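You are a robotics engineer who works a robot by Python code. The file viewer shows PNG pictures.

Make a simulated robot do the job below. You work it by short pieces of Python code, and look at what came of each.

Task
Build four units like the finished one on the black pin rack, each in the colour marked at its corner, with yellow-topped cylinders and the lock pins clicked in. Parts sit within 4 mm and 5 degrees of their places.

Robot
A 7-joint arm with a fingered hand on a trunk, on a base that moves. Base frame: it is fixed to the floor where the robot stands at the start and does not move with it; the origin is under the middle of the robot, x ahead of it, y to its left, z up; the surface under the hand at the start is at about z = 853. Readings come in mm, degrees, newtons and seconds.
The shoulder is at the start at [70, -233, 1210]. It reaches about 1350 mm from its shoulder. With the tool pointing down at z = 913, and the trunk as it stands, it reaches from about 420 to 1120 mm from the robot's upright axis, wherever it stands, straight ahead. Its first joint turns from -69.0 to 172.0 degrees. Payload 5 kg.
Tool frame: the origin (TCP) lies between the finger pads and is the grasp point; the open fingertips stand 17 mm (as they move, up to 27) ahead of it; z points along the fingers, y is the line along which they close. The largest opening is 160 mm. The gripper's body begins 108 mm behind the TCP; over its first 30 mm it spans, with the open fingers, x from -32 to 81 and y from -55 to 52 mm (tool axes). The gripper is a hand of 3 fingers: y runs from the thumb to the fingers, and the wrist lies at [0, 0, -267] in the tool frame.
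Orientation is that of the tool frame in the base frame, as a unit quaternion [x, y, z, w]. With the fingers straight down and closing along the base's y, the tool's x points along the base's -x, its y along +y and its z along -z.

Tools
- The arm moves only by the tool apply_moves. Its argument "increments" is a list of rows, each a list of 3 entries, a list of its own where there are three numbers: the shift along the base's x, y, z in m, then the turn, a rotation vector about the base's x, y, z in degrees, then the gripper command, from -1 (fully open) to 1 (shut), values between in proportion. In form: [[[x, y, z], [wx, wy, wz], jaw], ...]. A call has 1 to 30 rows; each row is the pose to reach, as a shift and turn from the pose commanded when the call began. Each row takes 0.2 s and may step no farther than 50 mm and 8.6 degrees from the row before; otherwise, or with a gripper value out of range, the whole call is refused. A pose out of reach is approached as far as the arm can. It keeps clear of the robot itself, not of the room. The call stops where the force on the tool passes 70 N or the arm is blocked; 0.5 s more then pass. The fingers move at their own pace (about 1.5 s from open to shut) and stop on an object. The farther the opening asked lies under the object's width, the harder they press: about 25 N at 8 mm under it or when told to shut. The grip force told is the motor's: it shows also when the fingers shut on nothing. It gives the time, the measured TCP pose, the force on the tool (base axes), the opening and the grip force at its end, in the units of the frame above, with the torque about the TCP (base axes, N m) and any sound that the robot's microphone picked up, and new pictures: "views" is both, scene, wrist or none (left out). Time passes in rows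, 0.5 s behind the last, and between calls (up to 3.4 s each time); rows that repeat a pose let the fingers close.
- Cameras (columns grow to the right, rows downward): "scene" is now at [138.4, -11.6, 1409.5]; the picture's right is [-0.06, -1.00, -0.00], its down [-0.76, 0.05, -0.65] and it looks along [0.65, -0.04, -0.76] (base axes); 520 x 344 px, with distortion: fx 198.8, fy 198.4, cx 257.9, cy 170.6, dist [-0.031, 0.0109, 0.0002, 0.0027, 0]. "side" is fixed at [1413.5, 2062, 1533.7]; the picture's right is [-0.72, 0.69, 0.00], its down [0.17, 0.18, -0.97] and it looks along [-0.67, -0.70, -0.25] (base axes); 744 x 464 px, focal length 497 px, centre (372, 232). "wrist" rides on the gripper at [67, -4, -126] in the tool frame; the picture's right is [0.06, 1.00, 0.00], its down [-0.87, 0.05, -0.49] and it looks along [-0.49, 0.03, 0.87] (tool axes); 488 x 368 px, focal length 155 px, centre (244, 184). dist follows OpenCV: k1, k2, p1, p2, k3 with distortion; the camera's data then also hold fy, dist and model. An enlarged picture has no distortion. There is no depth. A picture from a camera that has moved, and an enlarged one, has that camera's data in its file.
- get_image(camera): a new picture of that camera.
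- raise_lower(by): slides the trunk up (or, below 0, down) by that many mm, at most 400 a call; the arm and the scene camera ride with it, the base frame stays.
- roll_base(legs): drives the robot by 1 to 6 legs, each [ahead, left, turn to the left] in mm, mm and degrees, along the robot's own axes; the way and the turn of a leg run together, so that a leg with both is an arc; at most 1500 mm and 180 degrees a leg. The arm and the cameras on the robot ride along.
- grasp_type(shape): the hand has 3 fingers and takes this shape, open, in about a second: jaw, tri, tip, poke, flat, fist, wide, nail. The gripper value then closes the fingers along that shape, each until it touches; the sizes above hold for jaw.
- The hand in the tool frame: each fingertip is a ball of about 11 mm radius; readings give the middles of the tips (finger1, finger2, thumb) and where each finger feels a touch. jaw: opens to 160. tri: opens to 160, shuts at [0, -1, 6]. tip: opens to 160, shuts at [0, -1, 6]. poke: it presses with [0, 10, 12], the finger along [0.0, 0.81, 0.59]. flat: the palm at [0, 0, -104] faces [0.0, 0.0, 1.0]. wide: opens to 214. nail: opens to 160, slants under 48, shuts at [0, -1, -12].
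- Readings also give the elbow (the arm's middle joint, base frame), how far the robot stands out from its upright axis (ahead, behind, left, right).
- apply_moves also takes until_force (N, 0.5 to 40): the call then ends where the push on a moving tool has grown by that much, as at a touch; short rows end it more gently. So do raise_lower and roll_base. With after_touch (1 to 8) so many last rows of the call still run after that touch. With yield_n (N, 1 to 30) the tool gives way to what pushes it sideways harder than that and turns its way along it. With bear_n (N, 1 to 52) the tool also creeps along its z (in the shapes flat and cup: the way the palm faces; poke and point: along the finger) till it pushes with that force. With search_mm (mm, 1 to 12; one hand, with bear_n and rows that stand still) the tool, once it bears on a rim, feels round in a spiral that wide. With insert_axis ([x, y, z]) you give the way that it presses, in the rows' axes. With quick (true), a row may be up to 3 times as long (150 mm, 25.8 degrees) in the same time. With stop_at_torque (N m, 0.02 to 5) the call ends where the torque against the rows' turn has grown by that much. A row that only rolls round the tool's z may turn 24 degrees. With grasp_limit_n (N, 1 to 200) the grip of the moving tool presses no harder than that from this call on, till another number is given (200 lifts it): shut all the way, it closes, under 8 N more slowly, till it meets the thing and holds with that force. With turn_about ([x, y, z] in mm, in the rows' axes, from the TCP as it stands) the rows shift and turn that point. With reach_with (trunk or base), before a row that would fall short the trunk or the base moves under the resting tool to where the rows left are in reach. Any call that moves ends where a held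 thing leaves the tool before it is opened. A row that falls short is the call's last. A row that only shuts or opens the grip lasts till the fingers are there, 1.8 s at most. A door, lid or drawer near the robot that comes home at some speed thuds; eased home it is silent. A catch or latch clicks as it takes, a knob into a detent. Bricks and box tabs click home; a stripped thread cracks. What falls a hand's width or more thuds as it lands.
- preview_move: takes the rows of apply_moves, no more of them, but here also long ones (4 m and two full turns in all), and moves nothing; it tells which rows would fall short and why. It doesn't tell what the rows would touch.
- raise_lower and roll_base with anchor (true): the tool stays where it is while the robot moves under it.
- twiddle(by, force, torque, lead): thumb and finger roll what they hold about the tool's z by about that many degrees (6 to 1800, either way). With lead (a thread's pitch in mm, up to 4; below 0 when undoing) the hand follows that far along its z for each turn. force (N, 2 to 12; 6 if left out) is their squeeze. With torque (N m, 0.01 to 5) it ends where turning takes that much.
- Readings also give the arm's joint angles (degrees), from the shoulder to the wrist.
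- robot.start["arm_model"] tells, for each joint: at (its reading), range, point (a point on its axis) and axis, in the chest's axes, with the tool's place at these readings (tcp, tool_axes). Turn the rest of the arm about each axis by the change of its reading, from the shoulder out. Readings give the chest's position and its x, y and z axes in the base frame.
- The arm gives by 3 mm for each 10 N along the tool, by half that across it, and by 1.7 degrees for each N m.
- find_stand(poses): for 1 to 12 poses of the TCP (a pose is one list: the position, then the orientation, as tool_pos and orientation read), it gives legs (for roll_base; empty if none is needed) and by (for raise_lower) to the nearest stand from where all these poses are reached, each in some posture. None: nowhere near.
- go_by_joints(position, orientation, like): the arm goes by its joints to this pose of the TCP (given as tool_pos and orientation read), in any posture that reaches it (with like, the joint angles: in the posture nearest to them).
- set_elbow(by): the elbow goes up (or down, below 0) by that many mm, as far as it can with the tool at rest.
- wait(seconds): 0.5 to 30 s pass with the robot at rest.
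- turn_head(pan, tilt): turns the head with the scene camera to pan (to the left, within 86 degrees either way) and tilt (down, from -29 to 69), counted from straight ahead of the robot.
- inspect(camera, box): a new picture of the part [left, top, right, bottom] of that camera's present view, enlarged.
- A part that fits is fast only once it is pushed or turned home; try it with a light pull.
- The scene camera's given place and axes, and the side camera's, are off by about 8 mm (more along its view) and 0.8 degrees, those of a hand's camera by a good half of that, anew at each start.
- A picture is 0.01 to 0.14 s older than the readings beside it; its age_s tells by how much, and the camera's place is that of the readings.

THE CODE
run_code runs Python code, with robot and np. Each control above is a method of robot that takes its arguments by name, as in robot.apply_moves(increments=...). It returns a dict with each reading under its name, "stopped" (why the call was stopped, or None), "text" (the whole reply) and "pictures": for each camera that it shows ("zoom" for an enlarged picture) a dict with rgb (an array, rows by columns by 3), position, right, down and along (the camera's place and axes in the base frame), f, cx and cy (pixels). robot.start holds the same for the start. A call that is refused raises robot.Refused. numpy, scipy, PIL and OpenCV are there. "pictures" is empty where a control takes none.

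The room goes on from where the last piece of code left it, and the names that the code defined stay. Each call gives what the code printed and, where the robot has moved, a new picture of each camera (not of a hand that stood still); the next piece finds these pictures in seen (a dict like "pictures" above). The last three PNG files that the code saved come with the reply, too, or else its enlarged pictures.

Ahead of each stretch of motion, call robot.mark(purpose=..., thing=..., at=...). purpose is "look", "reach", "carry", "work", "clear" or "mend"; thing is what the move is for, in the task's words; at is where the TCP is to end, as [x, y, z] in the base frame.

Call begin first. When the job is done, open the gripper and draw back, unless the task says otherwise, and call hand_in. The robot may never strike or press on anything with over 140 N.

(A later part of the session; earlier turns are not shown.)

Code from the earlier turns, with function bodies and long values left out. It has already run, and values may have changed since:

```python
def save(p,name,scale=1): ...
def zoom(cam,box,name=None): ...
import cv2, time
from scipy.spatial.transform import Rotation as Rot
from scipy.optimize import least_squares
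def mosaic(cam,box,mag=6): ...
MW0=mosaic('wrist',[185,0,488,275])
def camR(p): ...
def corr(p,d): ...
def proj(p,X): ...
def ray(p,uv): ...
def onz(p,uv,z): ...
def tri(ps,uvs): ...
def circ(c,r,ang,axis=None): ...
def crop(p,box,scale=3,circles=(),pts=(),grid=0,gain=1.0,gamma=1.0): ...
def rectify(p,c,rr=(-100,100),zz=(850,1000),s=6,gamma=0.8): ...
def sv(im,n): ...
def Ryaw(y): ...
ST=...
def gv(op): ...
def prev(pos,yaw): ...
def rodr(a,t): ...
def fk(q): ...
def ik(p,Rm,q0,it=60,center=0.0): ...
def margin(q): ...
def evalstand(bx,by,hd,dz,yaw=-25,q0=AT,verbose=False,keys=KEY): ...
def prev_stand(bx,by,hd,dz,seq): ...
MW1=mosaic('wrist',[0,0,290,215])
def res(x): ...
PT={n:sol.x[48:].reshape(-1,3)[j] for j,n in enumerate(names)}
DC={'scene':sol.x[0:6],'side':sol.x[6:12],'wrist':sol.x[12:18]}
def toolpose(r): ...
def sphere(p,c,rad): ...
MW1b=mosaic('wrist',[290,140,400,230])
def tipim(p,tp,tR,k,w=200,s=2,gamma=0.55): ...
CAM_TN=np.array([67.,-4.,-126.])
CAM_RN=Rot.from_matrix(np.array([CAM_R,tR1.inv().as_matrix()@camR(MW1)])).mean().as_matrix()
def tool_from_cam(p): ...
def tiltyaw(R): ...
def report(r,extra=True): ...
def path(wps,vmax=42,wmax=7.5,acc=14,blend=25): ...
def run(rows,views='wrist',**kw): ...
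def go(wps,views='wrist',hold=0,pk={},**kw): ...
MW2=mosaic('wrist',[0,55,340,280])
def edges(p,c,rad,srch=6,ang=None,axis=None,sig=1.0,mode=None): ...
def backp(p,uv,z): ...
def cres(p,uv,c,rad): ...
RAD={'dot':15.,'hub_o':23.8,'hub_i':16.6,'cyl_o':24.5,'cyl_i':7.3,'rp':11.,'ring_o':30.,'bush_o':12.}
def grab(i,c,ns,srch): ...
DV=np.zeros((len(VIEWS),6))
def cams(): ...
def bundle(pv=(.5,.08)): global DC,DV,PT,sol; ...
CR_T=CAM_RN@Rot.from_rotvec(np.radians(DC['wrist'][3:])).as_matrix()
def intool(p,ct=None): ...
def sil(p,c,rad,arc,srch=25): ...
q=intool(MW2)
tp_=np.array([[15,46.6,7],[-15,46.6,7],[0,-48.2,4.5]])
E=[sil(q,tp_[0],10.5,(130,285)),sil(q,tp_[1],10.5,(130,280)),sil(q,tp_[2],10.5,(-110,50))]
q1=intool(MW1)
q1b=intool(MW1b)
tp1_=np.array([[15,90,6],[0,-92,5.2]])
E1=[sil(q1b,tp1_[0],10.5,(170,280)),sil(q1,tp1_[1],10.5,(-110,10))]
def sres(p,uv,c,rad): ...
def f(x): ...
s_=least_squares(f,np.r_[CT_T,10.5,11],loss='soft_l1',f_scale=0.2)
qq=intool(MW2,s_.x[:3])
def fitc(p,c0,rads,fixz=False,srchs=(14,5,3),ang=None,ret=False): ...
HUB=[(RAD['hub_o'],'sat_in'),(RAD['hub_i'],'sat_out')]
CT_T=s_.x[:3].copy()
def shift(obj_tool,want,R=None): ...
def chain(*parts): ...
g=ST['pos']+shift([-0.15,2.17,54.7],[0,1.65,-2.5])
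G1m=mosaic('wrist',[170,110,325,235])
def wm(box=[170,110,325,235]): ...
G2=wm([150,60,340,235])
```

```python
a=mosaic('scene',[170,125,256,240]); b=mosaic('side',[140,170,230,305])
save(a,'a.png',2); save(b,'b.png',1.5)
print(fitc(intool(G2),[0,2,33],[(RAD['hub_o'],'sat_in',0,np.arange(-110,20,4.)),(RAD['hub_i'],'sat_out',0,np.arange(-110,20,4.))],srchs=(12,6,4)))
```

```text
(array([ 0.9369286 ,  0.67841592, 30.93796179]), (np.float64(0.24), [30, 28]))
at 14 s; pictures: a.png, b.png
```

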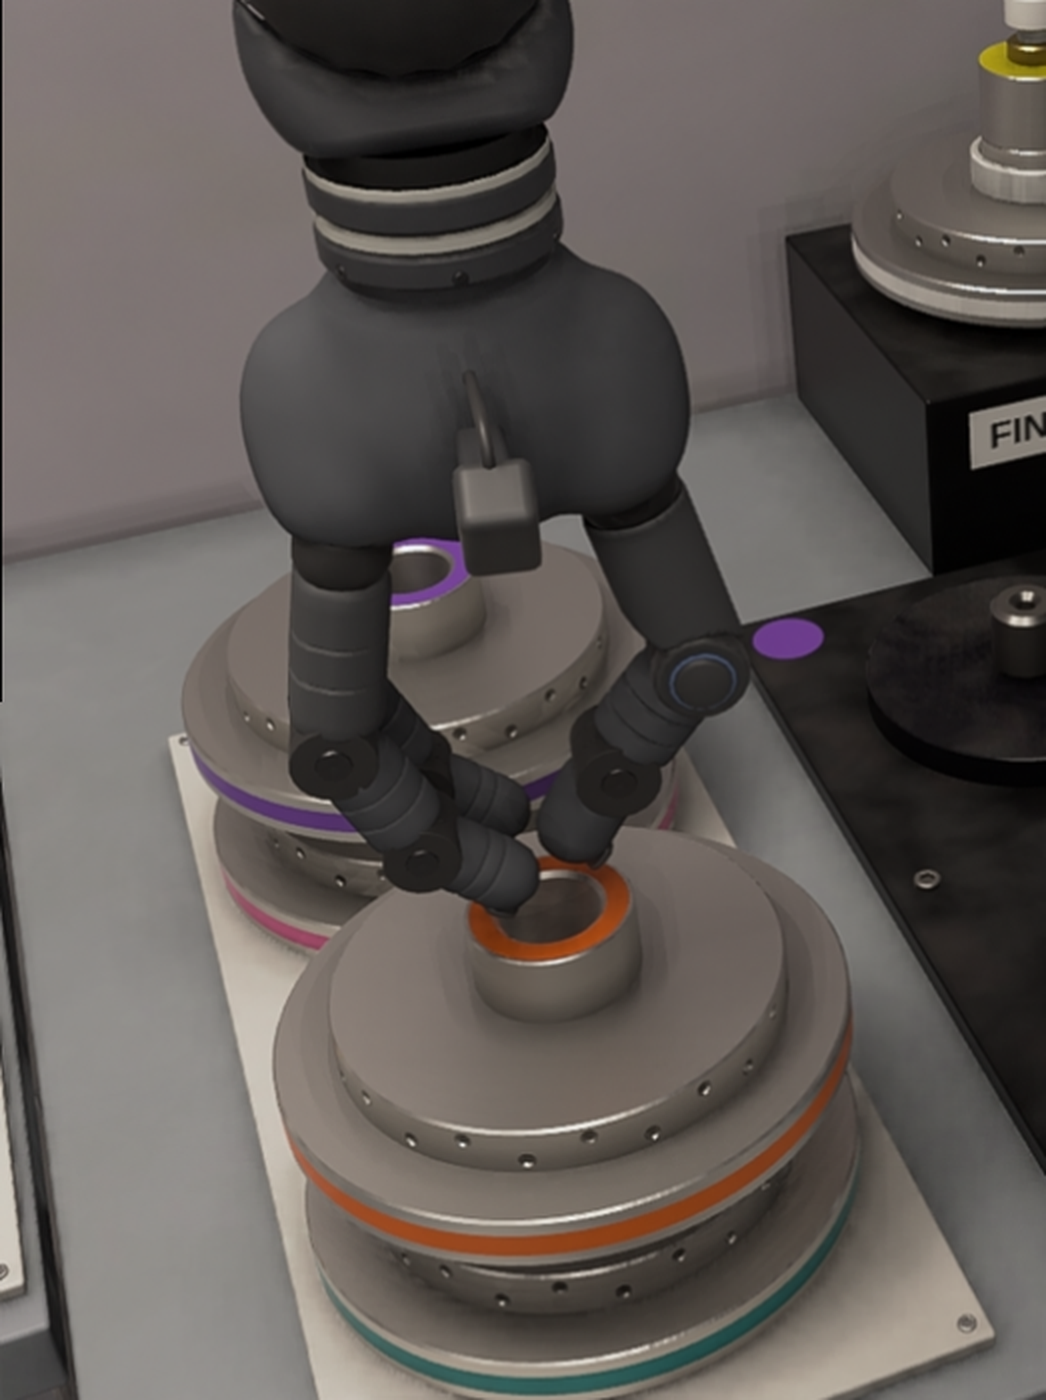

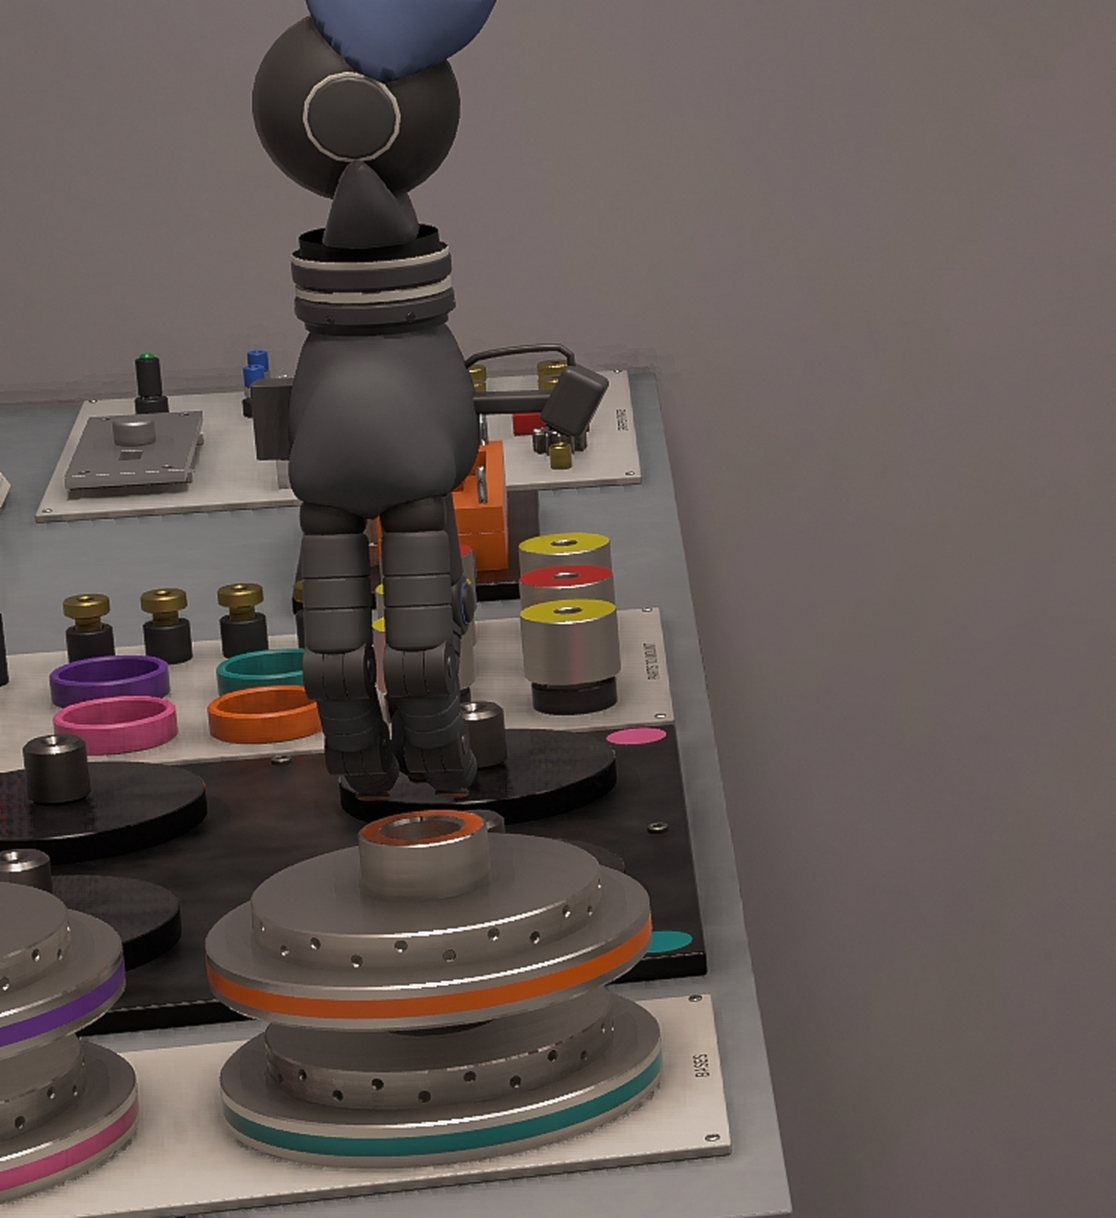

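```python
ST['R']=Ryaw(-35)*Ryaw(-35).inv()*ST['R']
hubw=ST['pos']+shift([0.9,0.9,32.0],[0,1.65,0]); print(hubw)
robot.mark(purpose='mend',thing='orange base',at=[hubw[0],hubw[1],hubw[2]-5])
r=run(chain(('grip',66),[(hubw+[0,0,3],-35,66,12)]))
p=wm(); h,q=fitc(intool(p),[0,1.6,3],HUB,srchs=(25,8,4)); print(h,q)
g=ST['pos']+shift(h,[0,1.65,-8]); print(g)
r=go([(g,-35,66,3)],until_force=3)
p=wm(); h,q=fitc(intool(p),[0,1.6,-6],HUB,srchs=(25,8,4)); print(h,q); save(p,'a.png')
```

```text
[686.13028099 329.99904974 971.10802946]
t=15.7 stop=None pos=[686.8 329.5 975.5] ty=[  0.58  -0.06 -35.02] F=[1.0, -0.2, -0.5] T=[0.01, -0.01, -0.01] gap=65.3 gf=0.1
   cam-derived [689.9 329.8 975. ] [  0.55  -0.06 -34.98]
   cmd [686.1 330.  974.1] [  0.   0. -35.] tips [[15.3, 43.2, 5.8], [-15.6, 43.6, 6.3], [0.1, -44.6, 5.4]] q [-24, 124, 22, 130, -65, 19, 99]
   > joints allow a turn about the tool's z of: [70.0, -270.0]
[-0.28442334  0.5765532   3.894019  ] (np.float64(0.25), [60, 60])
[685.74756316 328.95659508 962.21401046]
t=17.3 stop=stopped in row 5: the force on the tool changed by as much as was asked; the commanded pose now lies on the row's line, as far along as the tool got pos=[686.4 329.  967.3] ty=[  0.65   0.16 -35.02] F=[-0.6, -1.4, 2.4] T=[0.03, 0.02, 0.0] gap=65.6 gf=0.1
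   cam-derived [688.7 328.  967.4] [  0.57   0.09 -34.95]
   cmd [686.4 329.  967.3] [  0.65   0.16 -35.02] tips [[15.3, 43.2, 5.8], [-15.6, 43.6, 6.3], [0.1, -44.6, 5.4]] q [-25, 124, 22, 130, -64, 18, 99]
   > touch: [[19.7, 44.0, 19.3], -, -]
   > joints allow a turn about the tool's z of: [70.0, -270.0]
   > stopped in row 5: the force on the tool changed by as much as was asked; the commanded pose now lies on the row's line, as far along as the tool got
[-0.38243388  1.89496725 -5.0371018 ] (np.float64(0.25), [60, 60])
at 17 s; pictures: scene, wrist, side, a.png
```

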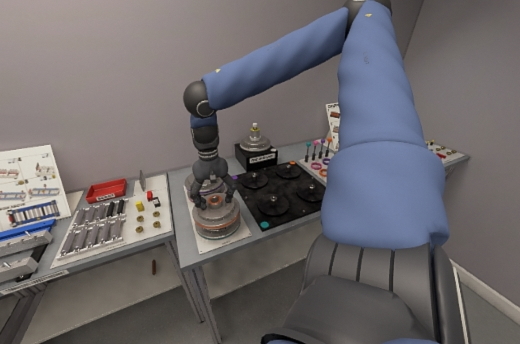

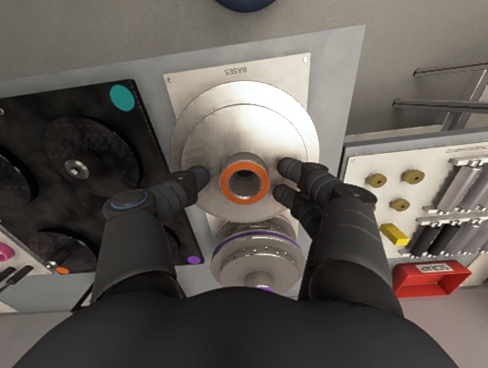

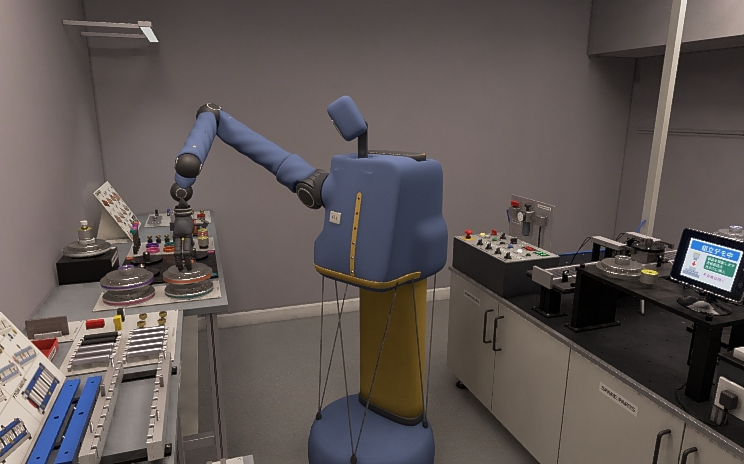

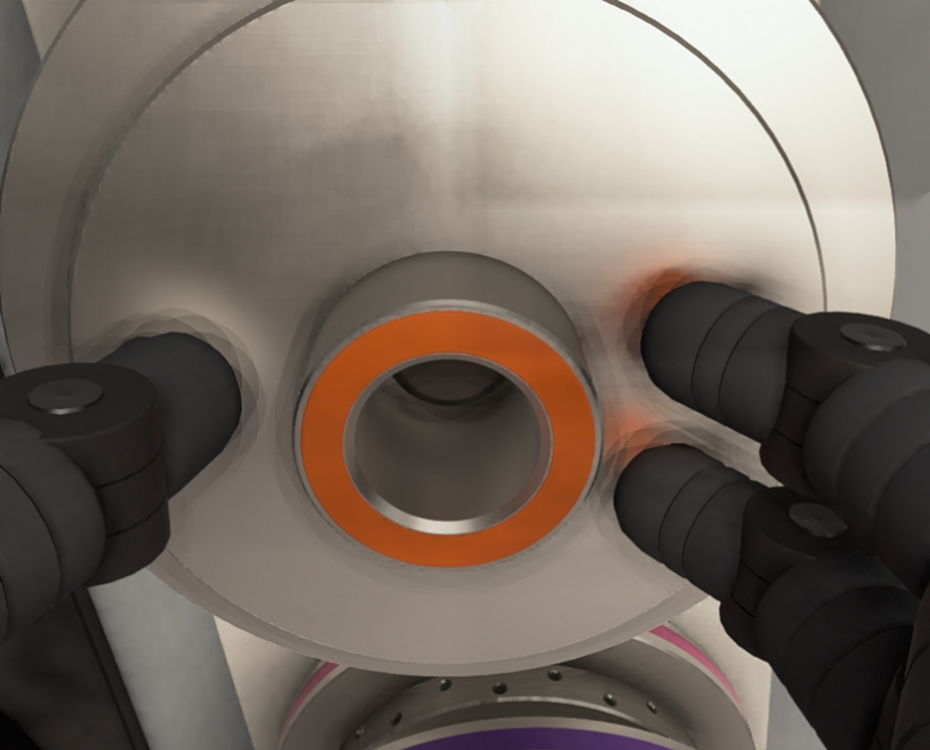

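```python
r=run(chain([(ST['pos']+[0,0,0.5],-35,64,3)],('grip',0),('hold',2)))
p=wm(); print(fitc(intool(p),[0,1.6,-5],HUB,srchs=(25,8,4)))
r=go([(ST['pos']+[0,0,5],-35,0,3)],hold=2)
p=wm(); print(fitc(intool(p),[0,1.6,-5],HUB,srchs=(25,8,4))); save(p,'a.png')
```

```text
t=19.6 stop=None pos=[686.  329.4 967.2] ty=[  0.18  -0.18 -35.02] F=[-1.4, 0.1, -0.4] T=[0.06, -0.03, 0.0] gap=41.1 gf=25.1
   cam-derived [687.  328.6 967.3] [  0.06  -0.08 -35.  ]
   cmd [686.4 329.  967.8] [ -0.  -0. -35.] tips [[15.1, 29.4, 6.2], [-14.5, 31.9, 6.3], [-0.5, -31.0, 4.1]] q [-25, 124, 22, 130, -64, 18, 99]
   > mean force: [-0.9, 0.37, 0.39]
   > touch: [[11.7, 22.1, 6.5], [-12.0, 23.8, 5.1], [0.5, -24.4, 4.3]]
   > joints allow a turn about the tool's z of: [70.0, -270.0]
(array([-0.88907506,  1.76612663, -5.27706564]), (np.float64(0.25), [60, 60]))
t=20.5 stop=None pos=[685.9 327.3 968. ] ty=[  0.07  -0.14 -35.02] F=[-1.6, 0.8, -10.4] T=[0.09, 0.0, 0.02] gap=40.4 gf=25.0
   cam-derived [688.4 329.  967.6] [  0.18  -0.01 -34.93]
   cmd [686.4 329.  972.8] [ -0.   0. -35.] tips [[15.1, 29.4, 6.2], [-14.5, 31.9, 6.3], [-0.5, -31.0, 4.1]] q [-25, 124, 22, 130, -64, 18, 99]
   > mean force: [-1.12, 1.14, -11.03]
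   > touch: [[12.5, 23.5, 6.5], [-11.6, 24.0, 6.0], [-0.6, -23.5, 3.9]]
   > joints allow a turn about the tool's z of: [70.0, -270.0]
(array([-0.92776623,  1.81767555, -4.35305006]), (np.float64(0.25), [60, 60]))
at 21 s; pictures: scene, wrist, side, a.png
```

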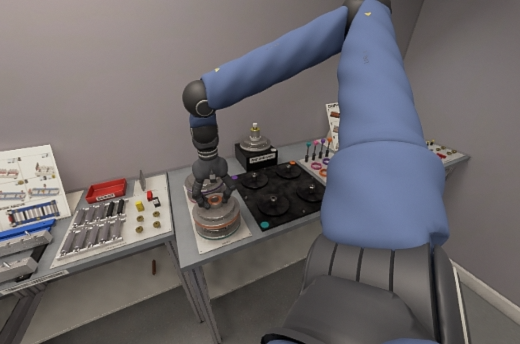

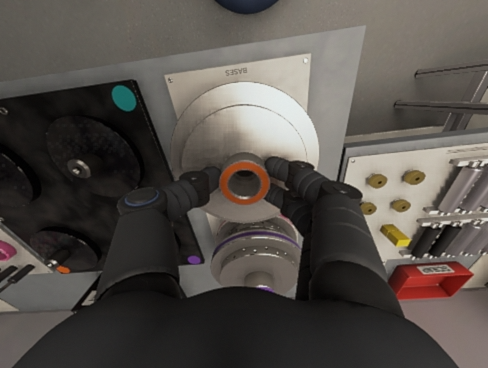

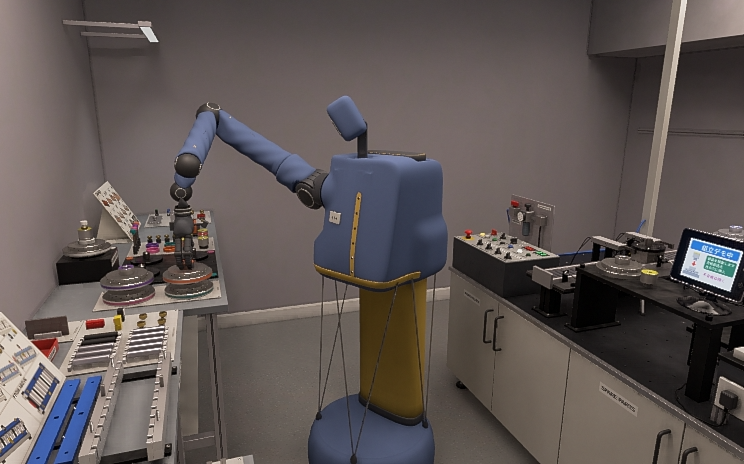

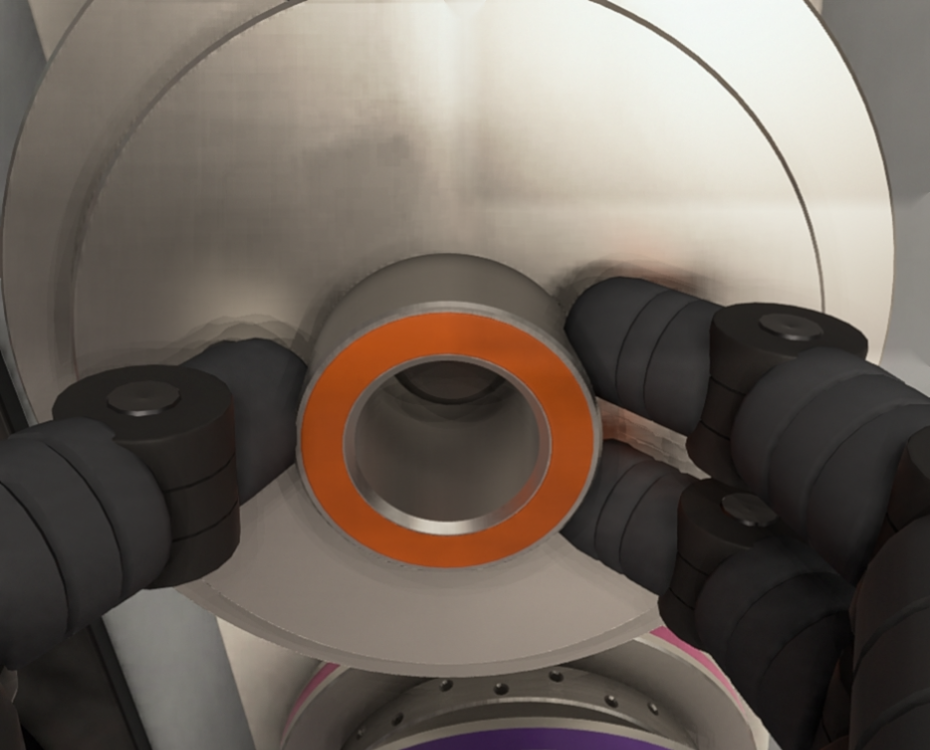

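```python
def hub(c0=[0,1.6,-4]):
    p=mosaic('wrist',[208,145,284,203]); h,q=fitc(intool(p),c0,HUB,srchs=(25,8,4)); print('hub',h.round(2),q); return h
hub()
r=go([(ST['pos']+[0,0,4],-35,0,3)],hold=2)
hub()
```

```text
hub [-0.89  1.81 -4.44] (np.float64(0.25), [58, 60])
t=21.4 stop=None pos=[685.4 327.5 971.1] ty=[ -0.07  -0.22 -34.91] F=[-1.4, -0.2, -16.6] T=[-0.06, 0.0, -0.02] gap=39.8 gf=24.9
   cam-derived [689.  327.5 970.3] [ -0.06  -0.19 -34.96]
   cmd [686.4 329.  976.8] [  0.   0. -35.] tips [[15.5, 30.4, 7.4], [-14.5, 31.9, 6.3], [-0.5, -31.0, 4.1]] q [-25, 124, 22, 130, -65, 19, 99]
   > mean force: [0.09, -0.12, -16.33]
   > touch: [[12.4, 23.2, 7.6], [-12.0, 23.8, 6.0], [0.7, -22.4, 5.3]]
   > joints allow a turn about the tool's z of: [70.0, -270.0]
hub [-1.12  2.08 -1.16] (np.float64(0.27), [60, 60])
at 21 s; pictures: scene, wrist, side, 215_zoom.png, 217_zoom.png
```

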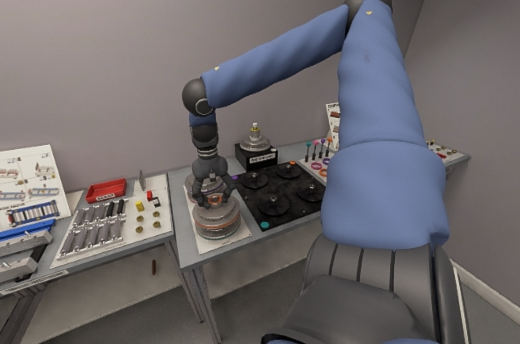

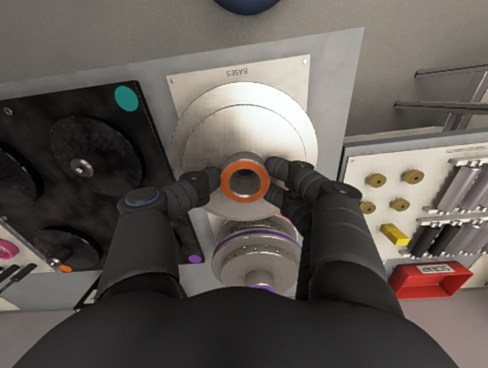

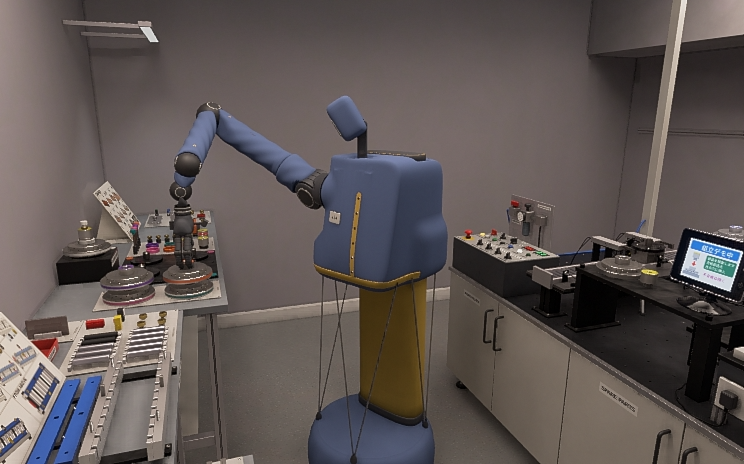

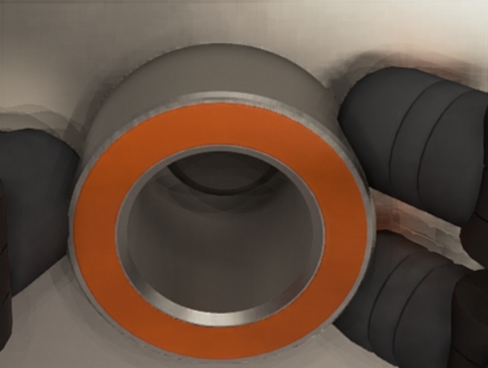

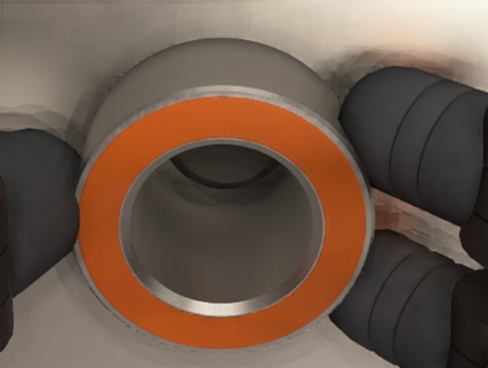

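```python
def onx(p,uv,x):
    q=intool(p); d=ray(q,uv); return (q['position']+d*(x-q['position'][0])/d[0]).round(1)
for x in (26,28):
    print('160 f1 dip,pip',onx(MW0,(985,1020),x),onx(MW0,(1085,1168),x))
    print('72 f1 dip',onx(MW2,(1910,668),x))
    print('40 f1 dip',onx(G1m,(800,325),x),' shut dip,pip',onx(G2,(787,615),x),onx(G2,(1025,748),x))
for x in (13,15):
    print('160 th',onx(MW1,(830,1046),x),onx(MW1,(768,1196),x+2))
    print('72 th',onx(MW2,(1066,727),x),onx(MW2,(755,866),x+2))
    print('40 th',onx(G1m,(145,397),x),' shut',onx(G2,(387,701),x),onx(G2,(92,800),x+2))
cs=cams()
def side_plane(p,tp,tR,x,s=4):
    y=np.arange(-130,130,1/s); z=np.arange(-150,30,1/s); Y,Z=np.meshgrid(y,z)
    X=tp+tR.apply(np.stack([0*Y+x,Y,Z],-1).reshape(-1,3)); uv=proj(p,X).reshape(Y.shape+(2,)).astype(np.float32)-.5
    im=cv2.remap(p['rgb'],uv[...,0],uv[...,1],cv2.INTER_CUBIC); im=np.clip(255*(im/255.)**0.6,0,255).astype(np.uint8)
    for yy in range(-120,130,20):
        for zz in range(-140,30,20): cv2.circle(im,(int((yy+130)*s),int((zz+150)*s)),2,(255,0,0) if yy and zz else (0,255,0),-1)
    return im
from glob import glob
print(sorted(glob('*'))[:30])
```

```text
160 f1 dip,pip [ 26.   85.5 -18.3] [ 26.   73.  -56.2]
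72 f1 dip [ 26.   61.9 -13.9]
40 f1 dip [ 26.   50.3 -10.8]  shut dip,pip [26.  31.5 -9.8] [ 26.   49.9 -46.4]
160 f1 dip,pip [ 28.   81.7 -23.3] [ 28.   69.7 -59.5]
72 f1 dip [ 28.   59.1 -19.1]
40 f1 dip [ 28.   48.  -16.1]  shut dip,pip [ 28.   30.  -15.2] [ 28.   47.7 -50.2]
160 th [ 13.  -85.4 -20.9] [ 15.  -69.2 -57.9]
72 th [ 13.  -54.  -20.3] [ 15.  -70.4 -57.9]
40 th [ 13.  -41.  -18.7]  shut [ 13.  -24.2 -17.9] [ 15.  -50.8 -49.3]
160 th [ 15.  -82.6 -24.8] [ 17.  -66.9 -60.5]
72 th [ 15.  -52.2 -24.2] [ 17.  -68.  -60.6]
40 th [ 15.  -39.7 -22.6]  shut [ 15.  -23.5 -21.9] [ 17.  -49.1 -52.3]
['a.png', 'b.png', 'c.png', 'm0.pkl', 'md0.png', 'ms0.png', 'mw0.png', 'now.json', 'pics', 'printed.txt']
at 21 s; pictures: none, as the robot has not moved
```

```python
r=robot.wait(seconds=1.0); report(r); print(r['text']); hub()
```

```text
t=22.4 stop=None pos=[685.4 327.5 971.1] ty=[ -0.07  -0.22 -34.91] F=[0.0, -0.4, -16.0] T=[-0.02, 0.03, 0.02] gap=39.7 gf=25.1
   cmd [686.4 329.  976.8] [  0.   0. -35.] tips [[15.5, 30.4, 7.4], [-14.5, 31.9, 6.3], [-0.5, -31.0, 4.1]] q [-25, 124, 22, 130, -65, 19, 99]
   > mean force: [-0.4, -0.3, -16.51]
   > touch: [[12.3, 22.5, 6.8], [-11.9, 24.3, 5.5], [-0.3, -21.7, 4.8]]
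clock: 22.4
tool_pos: [685.4, 327.5, 971.1]
orientation: [0.3, 0.954, -0.002, 0.0]
force: [0.0, -0.4, -16.0]
mean force: [-0.4, -0.3, -16.51]
torque: [-0.02, 0.03, 0.02]
finger_gap: 39.7
grasp_force: 25.1
shape: jaw
fingertips: [[15.5, 30.4, 7.4], [-14.5, 31.9, 6.3], [-0.5, -31.0, 4.1]]
touch: [[12.3, 22.5, 6.8], [-11.9, 24.3, 5.5], [-0.3, -21.7, 4.8]]
joint angles: [-24.8, 124.3, 22.2, 130.0, -64.7, 18.6, 99.3]
elbow: [403.7, 44.1, 1492.3]
trunk travel left (down, up): [-600.0, 340.0]
robot x, y, heading: [94.4, 704.0, 5.9]
stands out: [623.0, 280.0, 280.0, 799.0]
chest position: [96.7, 698.5, 1209.4]
chest axes: [[0.9945, 0.1051, -0.0037], [-0.1051, 0.9944, 0.0059], [0.0043, -0.0055, 1.0]]
head pan, tilt: [-55.1, 32.0]
hub [-1.1   2.07 -1.18] (np.float64(0.26), [60, 60])
at 22 s; pictures: scene, wrist, side, 220_zoom.png
```

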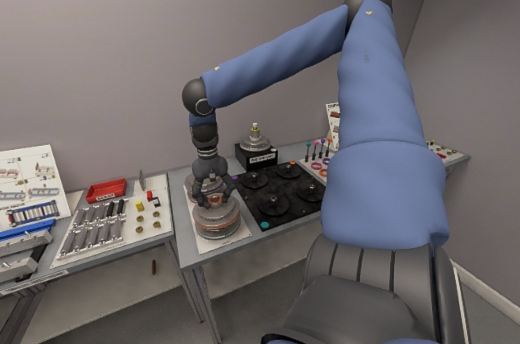

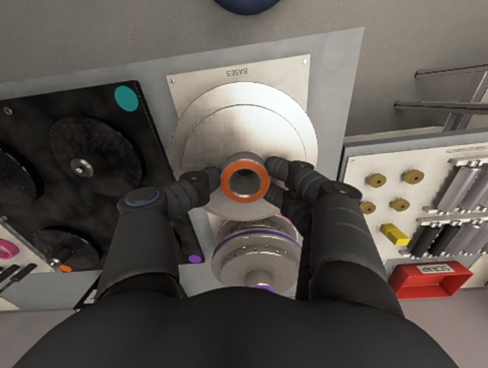

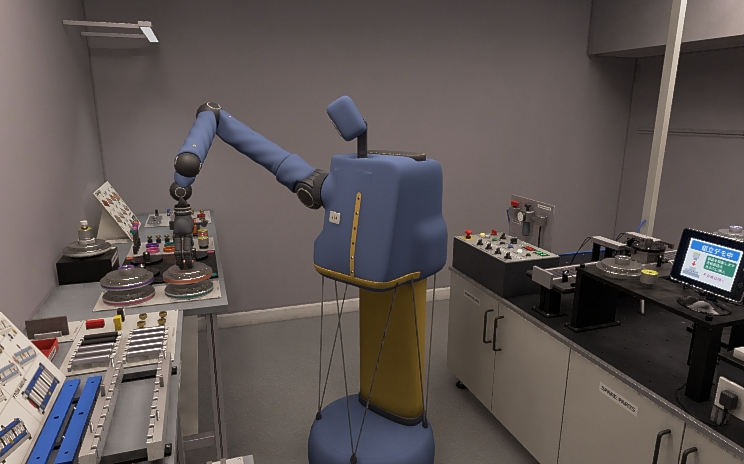

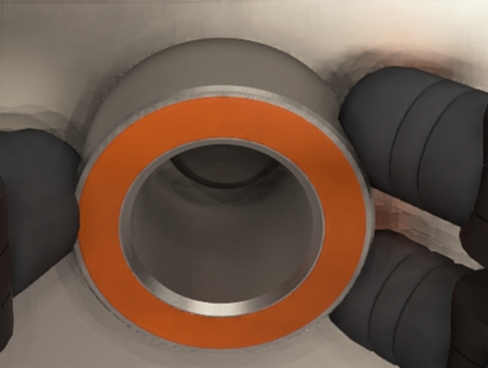

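```python
cs=cams(); CSIDE=DC['side']+DV[1]
def stripe(p,c0):
    "height of the colour stripe's near edges"
    d=p['position'][:2]-np.array(c0[:2]); a0=np.degrees(np.arctan2(d[1],d[0])); ang=a0+np.arange(-60,61,3.); out=[]
    for dz,m in ((-45.5,'sat_out'),(-53.7,'sat_in')):
        e=edges(p,np.array(c0)+[0,0,dz],86,5,ang=ang,mode=m)
        so=least_squares(lambda x:cres(p,e,np.array(c0)+[0,0,dz+x[0]],86),[0.],loss='cauchy'); out.append(round(float(so.x[0]),2))
    return out
n=corr(mosaic('side',[150,245,225,305]),CSIDE)
print(stripe(cs[1],PT['H_or']),stripe(n,PT['H_or']))
sv(np.hstack([rectify(cs[1],PT['H_or'],(-95,95),(860,1000),4),rectify(n,PT['H_or'],(-95,95),(860,1000),4)]),'a.png')
```

```text
[1.09, 1.45] [1.11, 1.51]
at 22 s; pictures: a.png
```

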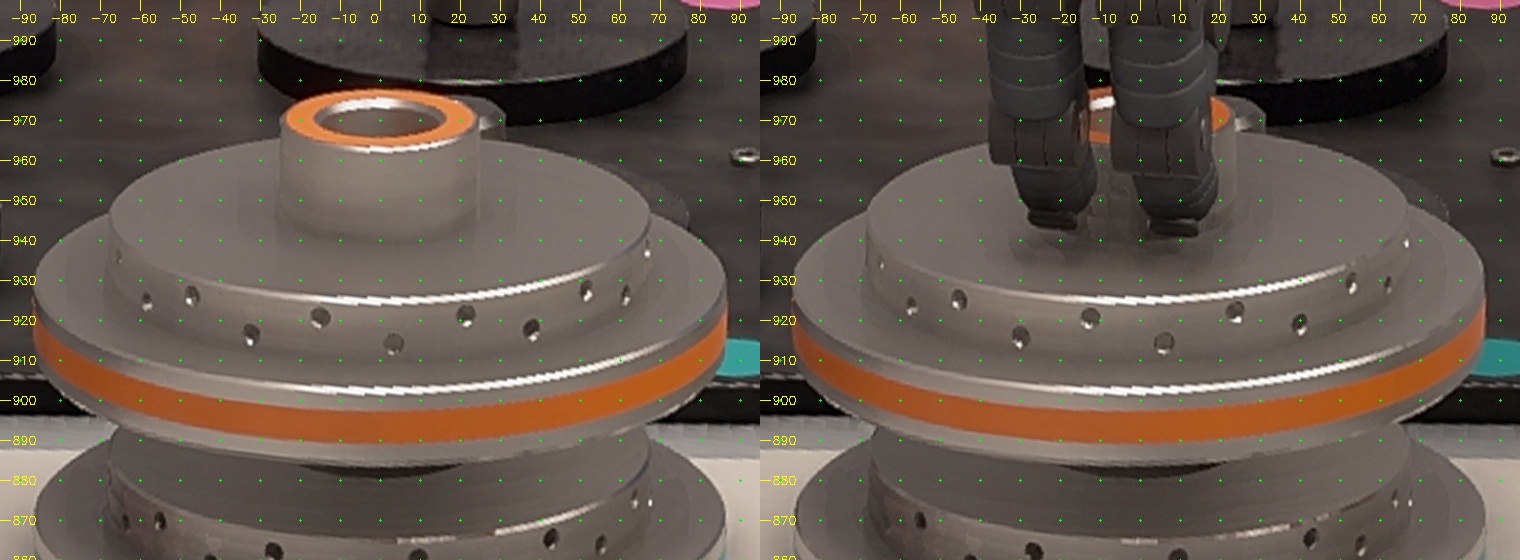

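```python
hubw=ST['pos']+shift([-1.1,2.0,5.0],[0,0.8,0]); print(hubw)
robot.mark(purpose='mend',thing='orange base',at=[hubw[0],hubw[1],hubw[2]-24])
r=run(chain(('grip',70),[(hubw+[0,0,8],-35,110,6)],('grip',150),[(hubw+[0,0,-14],-35,150,12)]))
h=hub([0,1,-14])
```

```text
[687.98935897 329.35204837 971.8       ]
t=27.3 stop=None pos=[686.2 328.6 957.3] ty=[ -0.07  -0.22 -34.91] F=[-1.0, 0.5, 0.1] T=[-0.01, -0.01, 0.02] gap=149.8 gf=0.1
   cam-derived [688.6 329.2 956.7] [ -0.05  -0.1  -34.92]
   cmd [688.  329.4 957.8] [  0.   0. -35.] tips [[15.0, 86.1, 6.3], [-14.9, 86.3, 6.1], [0.0, -87.3, 5.0]] q [-26, 124, 22, 130, -64, 17, 99]
   > joints allow a turn about the tool's z of: [70.0, -270.0]
hub [ -0.18   0.43 -15.44] (np.float64(0.26), [44, 54])
at 27 s; pictures: scene, wrist, side, 224_zoom.png
```

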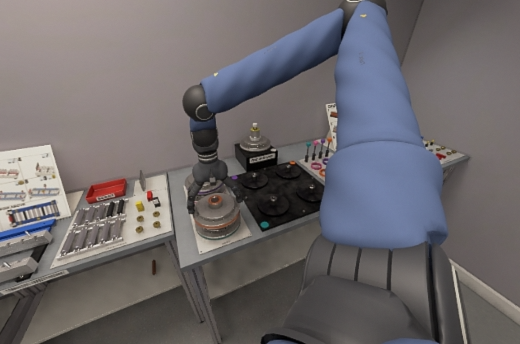

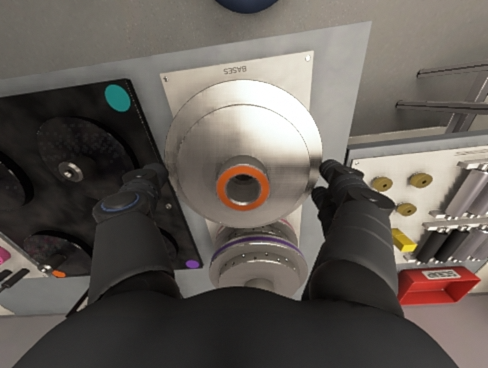

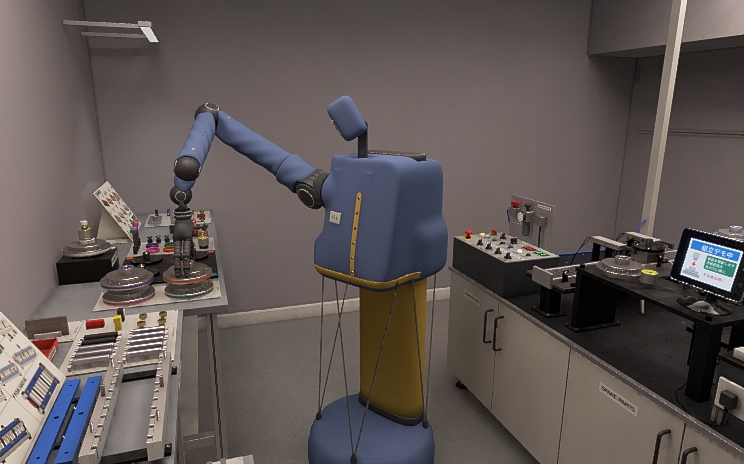

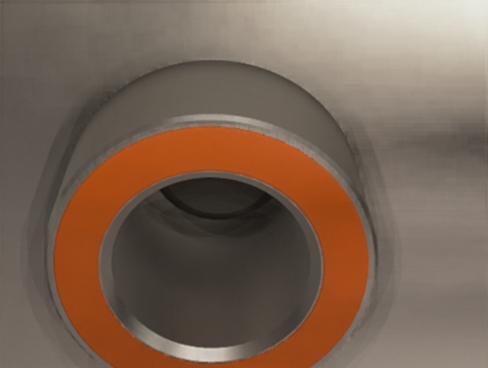

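```python
g=ST['pos']+shift(h,[0,0.8,-28])
rows=path([(ST['pos']+shift(h,[0,0.8,-20]),-35,139,3),(g,-35,139,2)])
r=run(rows,until_force=8); ST['R']=Ryaw(-35)
def hub(c0=[0,1.6,-4]):
    q=intool(dict(f=155.3,cx=244.,cy=184.)); uv=proj(q,circ(c0,30,np.arange(0,360,20.)))
    p=mosaic('wrist',[int(uv[:,0].min()),int(uv[:,1].min()),int(uv[:,0].max()),int(uv[:,1].max())]); h,q=fitc(intool(p),c0,HUB,srchs=(25,8,4)); print('hub',h.round(2),q); return h
h=hub([0,.8,-24])
r=run(chain(('grip',0),('hold',2)))
h=hub(h)
r=go([(ST['pos']+[0,0,9],-35,0,3)],hold=2)
h=hub(h)
n=corr(mosaic('side',[150,245,225,305]),CSIDE); print(stripe(n,PT['H_or']))
```

```text
t=29.3 stop=stopped in row 6: the force on the tool changed by as much as was asked; the commanded pose now lies on the row's line, as far along as the tool got pos=[686.4 329.4 949. ] ty=[  0.14   0.07 -35.02] F=[1.1, -0.4, 1.8] T=[0.07, -0.06, -0.01] gap=138.4 gf=0.1
   cam-derived [689.4 329.  948.7] [  0.11  -0.06 -34.91]
   cmd [686.4 329.4 949. ] [  0.14   0.07 -35.02] tips [[15.4, 80.6, 6.9], [-15.5, 79.7, 5.8], [-0.5, -82.0, 5.1]] q [-27, 124, 22, 130, -63, 16, 99]
   > touch: [[15.4, 80.0, 15.9], [-15.0, 80.1, 16.1], [0.0, -81.7, 16.2]]
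   > joints allow a turn about the tool's z of: [70.0, -270.0]
   > stopped in row 6: the force on the tool changed by as much as was asked; the commanded pose now lies on the row's line, as far along as the tool got
hub [  0.21   0.27 -23.25] (np.float64(0.27), [60, 60])
t=30.2 stop=None pos=[686.3 329.9 949.1] ty=[  0.11  -0.03 -35.06] F=[1.6, 2.0, 2.0] T=[0.07, -0.04, -0.05] gap=134.4 gf=24.7
   cam-derived [689.1 328.7 949. ] [  0.12  -0.02 -35.02]
   cmd [686.4 329.4 949. ] [  0.   0. -35.] tips [[14.9, 78.6, 5.3], [-15.1, 79.3, 6.0], [-0.6, -77.4, 6.1]] q [-27, 124, 22, 130, -63, 16, 100]
   > mean force: [1.31, 0.94, 2.01]
   > touch: [[13.5, 84.3, 16.9], [-9.7, 84.9, 17.3], [-4.6, -81.8, 14.6]]
   > joints allow a turn about the tool's z of: [70.0, -270.0]
hub [ -0.28   0.04 -23.11] (np.float64(0.25), [60, 60])
t=31.5 stop=None pos=[687.  328.5 952.5] ty=[ -0.33   0.1  -35.02] F=[-0.2, 2.2, -14.4] T=[0.09, -0.02, 0.02] gap=129.6 gf=25.2
   cam-derived [688.7 329.2 952.2] [ -0.34   0.07 -34.93]
   cmd [686.4 329.4 958. ] [  0.   0. -35.] tips [[14.6, 75.0, 6.6], [-15.0, 74.5, 7.4], [0.2, -74.1, 5.6]] q [-27, 124, 22, 130, -63, 17, 99]
   > mean force: [-0.31, 2.79, -14.48]
   > touch: [[12.3, 67.8, 6.9], [-15.6, 68.0, 7.0], [-0.3, -64.6, 5.6]]
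   > joints allow a turn about the tool's z of: [70.0, -270.0]
hub [ -0.18   1.15 -20.38] (np.float64(0.25), [60, 60])
[1.69, 2.01]
at 32 s; pictures: scene, wrist, side, 229_zoom.png, 231_zoom.png, 232_zoom.png
```

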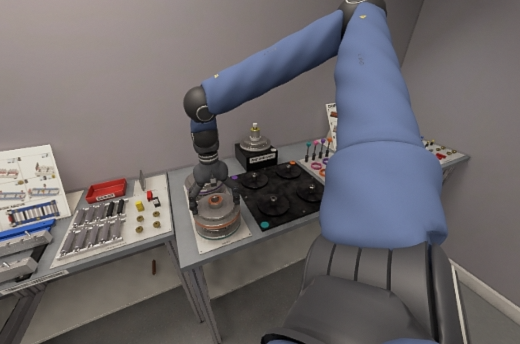

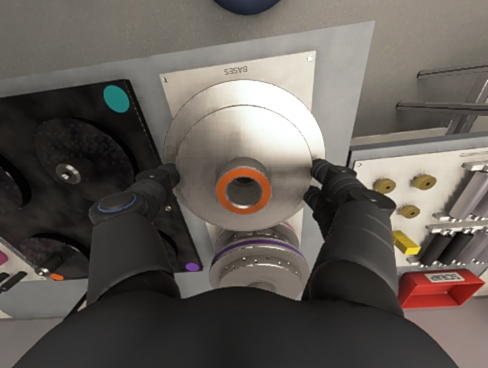

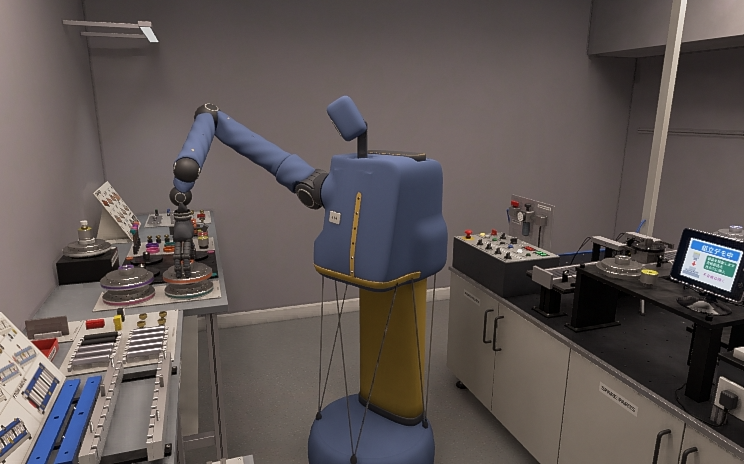

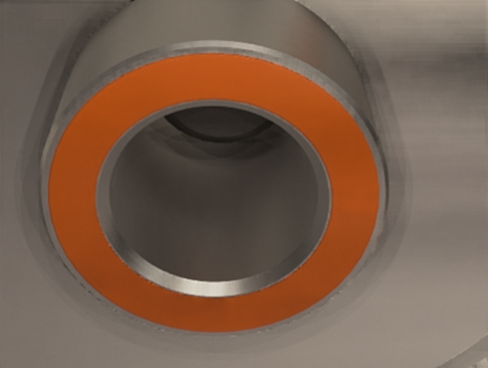

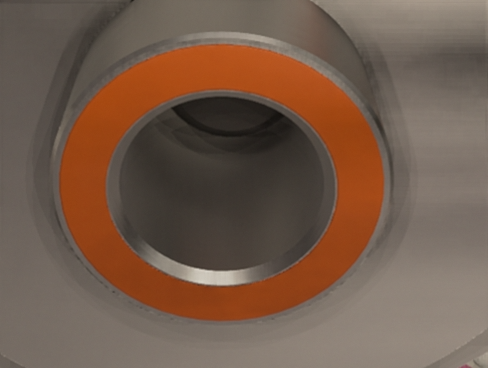

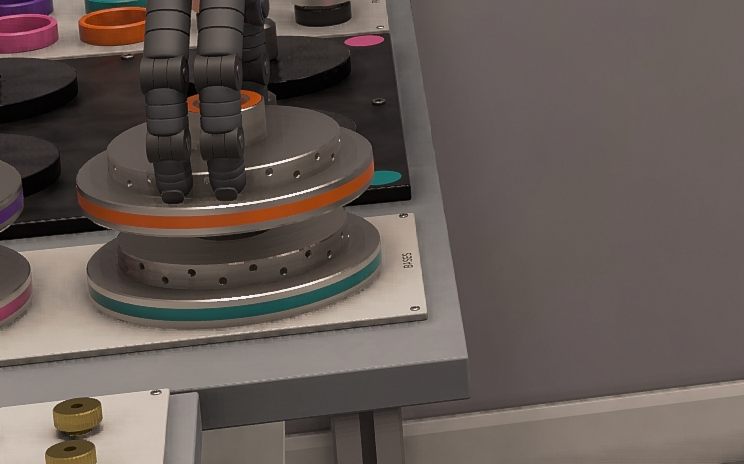

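```python
r=go([(ST['pos']+[0,0,4],-35,0,2)],hold=2)
h=hub(h)
n=corr(mosaic('side',[150,245,225,305]),CSIDE); print(stripe(n,PT['H_or']+[0,0,2]))
sv(rectify(n,PT['H_or'],(-95,95),(860,1000),6),'a.png')
```

```text
t=32.8 stop=None pos=[686.9 328.1 962.3] ty=[ -0.01   0.36 -35.17] F=[-5.2, -1.3, 1.4] T=[0.3, -0.16, -0.02] gap=119.8 gf=24.4
   cam-derived [689.3 328.1 962.1] [  0.08   0.33 -35.06]
   cmd [686.4 329.4 962. ] [  0.   0. -35.] tips [[15.1, 67.0, 7.9], [-14.8, 67.0, 8.4], [-0.4, -70.4, 6.2]] q [-26, 124, 22, 130, -64, 18, 99]
   > mean force: [-2.65, -0.13, -6.74]
   > touch: [[12.0, 72.2, 18.6], [-9.2, 71.9, 19.4], [0.1, -61.2, 7.2]]
   > joints allow a turn about the tool's z of: [70.0, -270.0]
hub [-2.07  7.56 -9.25] (np.float64(1.66), [43, 54])
[-1.28, -1.28]
at 33 s; pictures: scene, wrist, side, a.png
```

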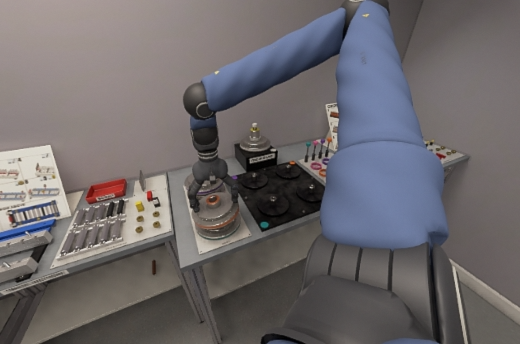

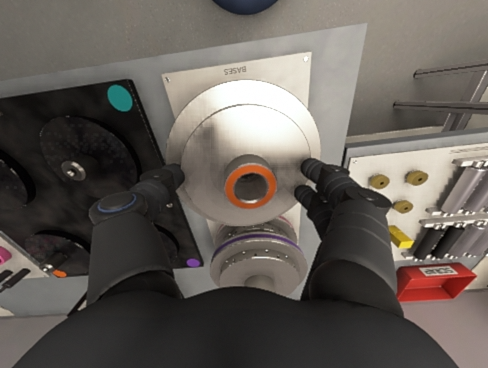

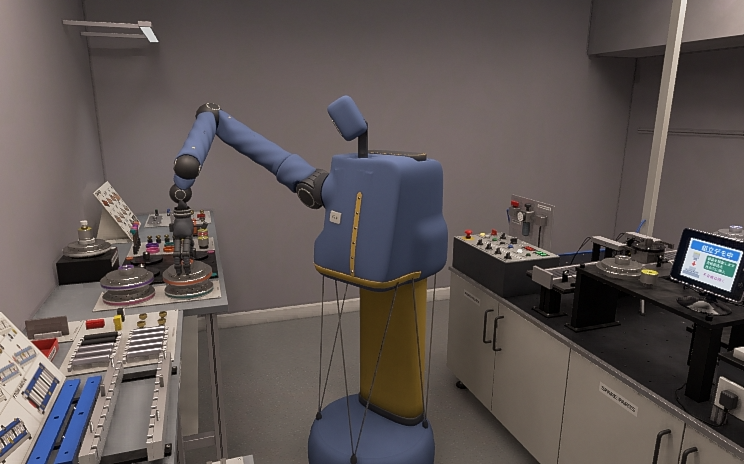

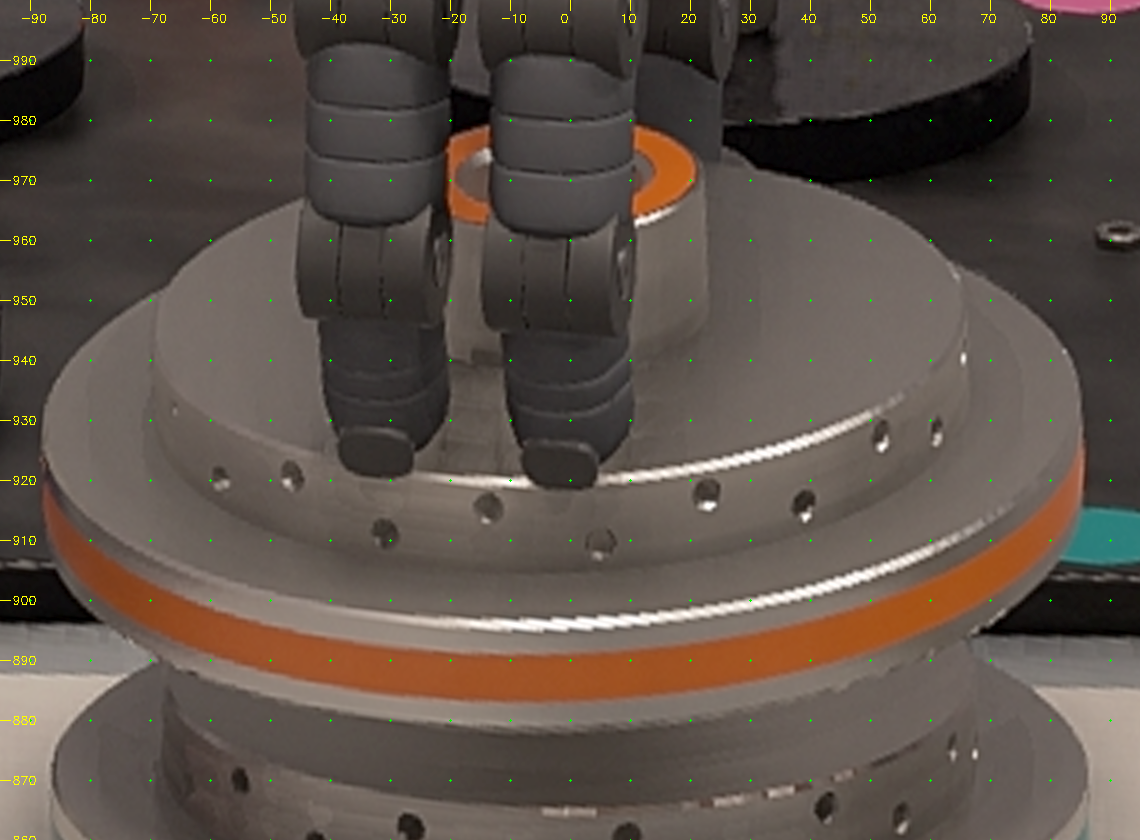

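```python
robot.mark(purpose='mend',thing='orange base',at=[686.4,329.4,972])
rows=[[[0,0,0],[0,0,0],gv(122)],[[0,0,0.001],[0,0,0],gv(128)],[[0,0,0.003],[0,0,0],gv(134)],[[0,0,0.006],[0,0,0],gv(145)],[[0,0,0.008],[0,0,0],gv(160)],[[0,0,0.008],[0,0,0],gv(160)]]
r=run(rows)
r=robot.grasp_type(shape='wide'); ST['g']=-1.; report(r)
h=hub([0,0,-2])
n=corr(mosaic('side',[150,245,225,305]),CSIDE); print(stripe(n,PT['H_or']))
a=mosaic('scene',[165,140,260,240]); save(a,'a.png',2)
```

```text
t=35.2 stop=None pos=[687.8 327.5 968.8] ty=[ -0.18  -0.18 -35.17] F=[-0.2, -0.5, 0.0] T=[-0.01, 0.01, 0.0] gap=160.2 gf=0.1
   cam-derived [690.  327.1 967.8] [ -0.1   -0.27 -35.01]
   cmd [686.4 329.4 970. ] [  0.   0. -35.] tips [[14.7, 90.3, 6.5], [-14.9, 90.6, 6.5], [0.0, -92.3, 5.0]] q [-25, 125, 22, 130, -64, 18, 99]
   > joints allow a turn about the tool's z of: [70.0, -270.0]
t=36.1 stop=None pos=[687.8 327.6 968.8] ty=[ -0.18  -0.18 -35.17] F=[-0.2, 0.6, -0.2] T=[-0.02, -0.01, 0.05] gap=213.3 gf=0.1
   cmd [686.4 329.4 970. ] [  0.   0. -35.] tips [[14.9, 117.7, -10.8], [-14.5, 118.1, -11.2], [0.8, -118.3, -14.9]] q [-25, 125, 22, 130, -64, 18, 99]
hub [ 0.81  1.99 -3.34] (np.float64(0.25), [60, 60])
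[1.18, 1.56]
at 36 s; pictures: scene, wrist, side, a.png
```

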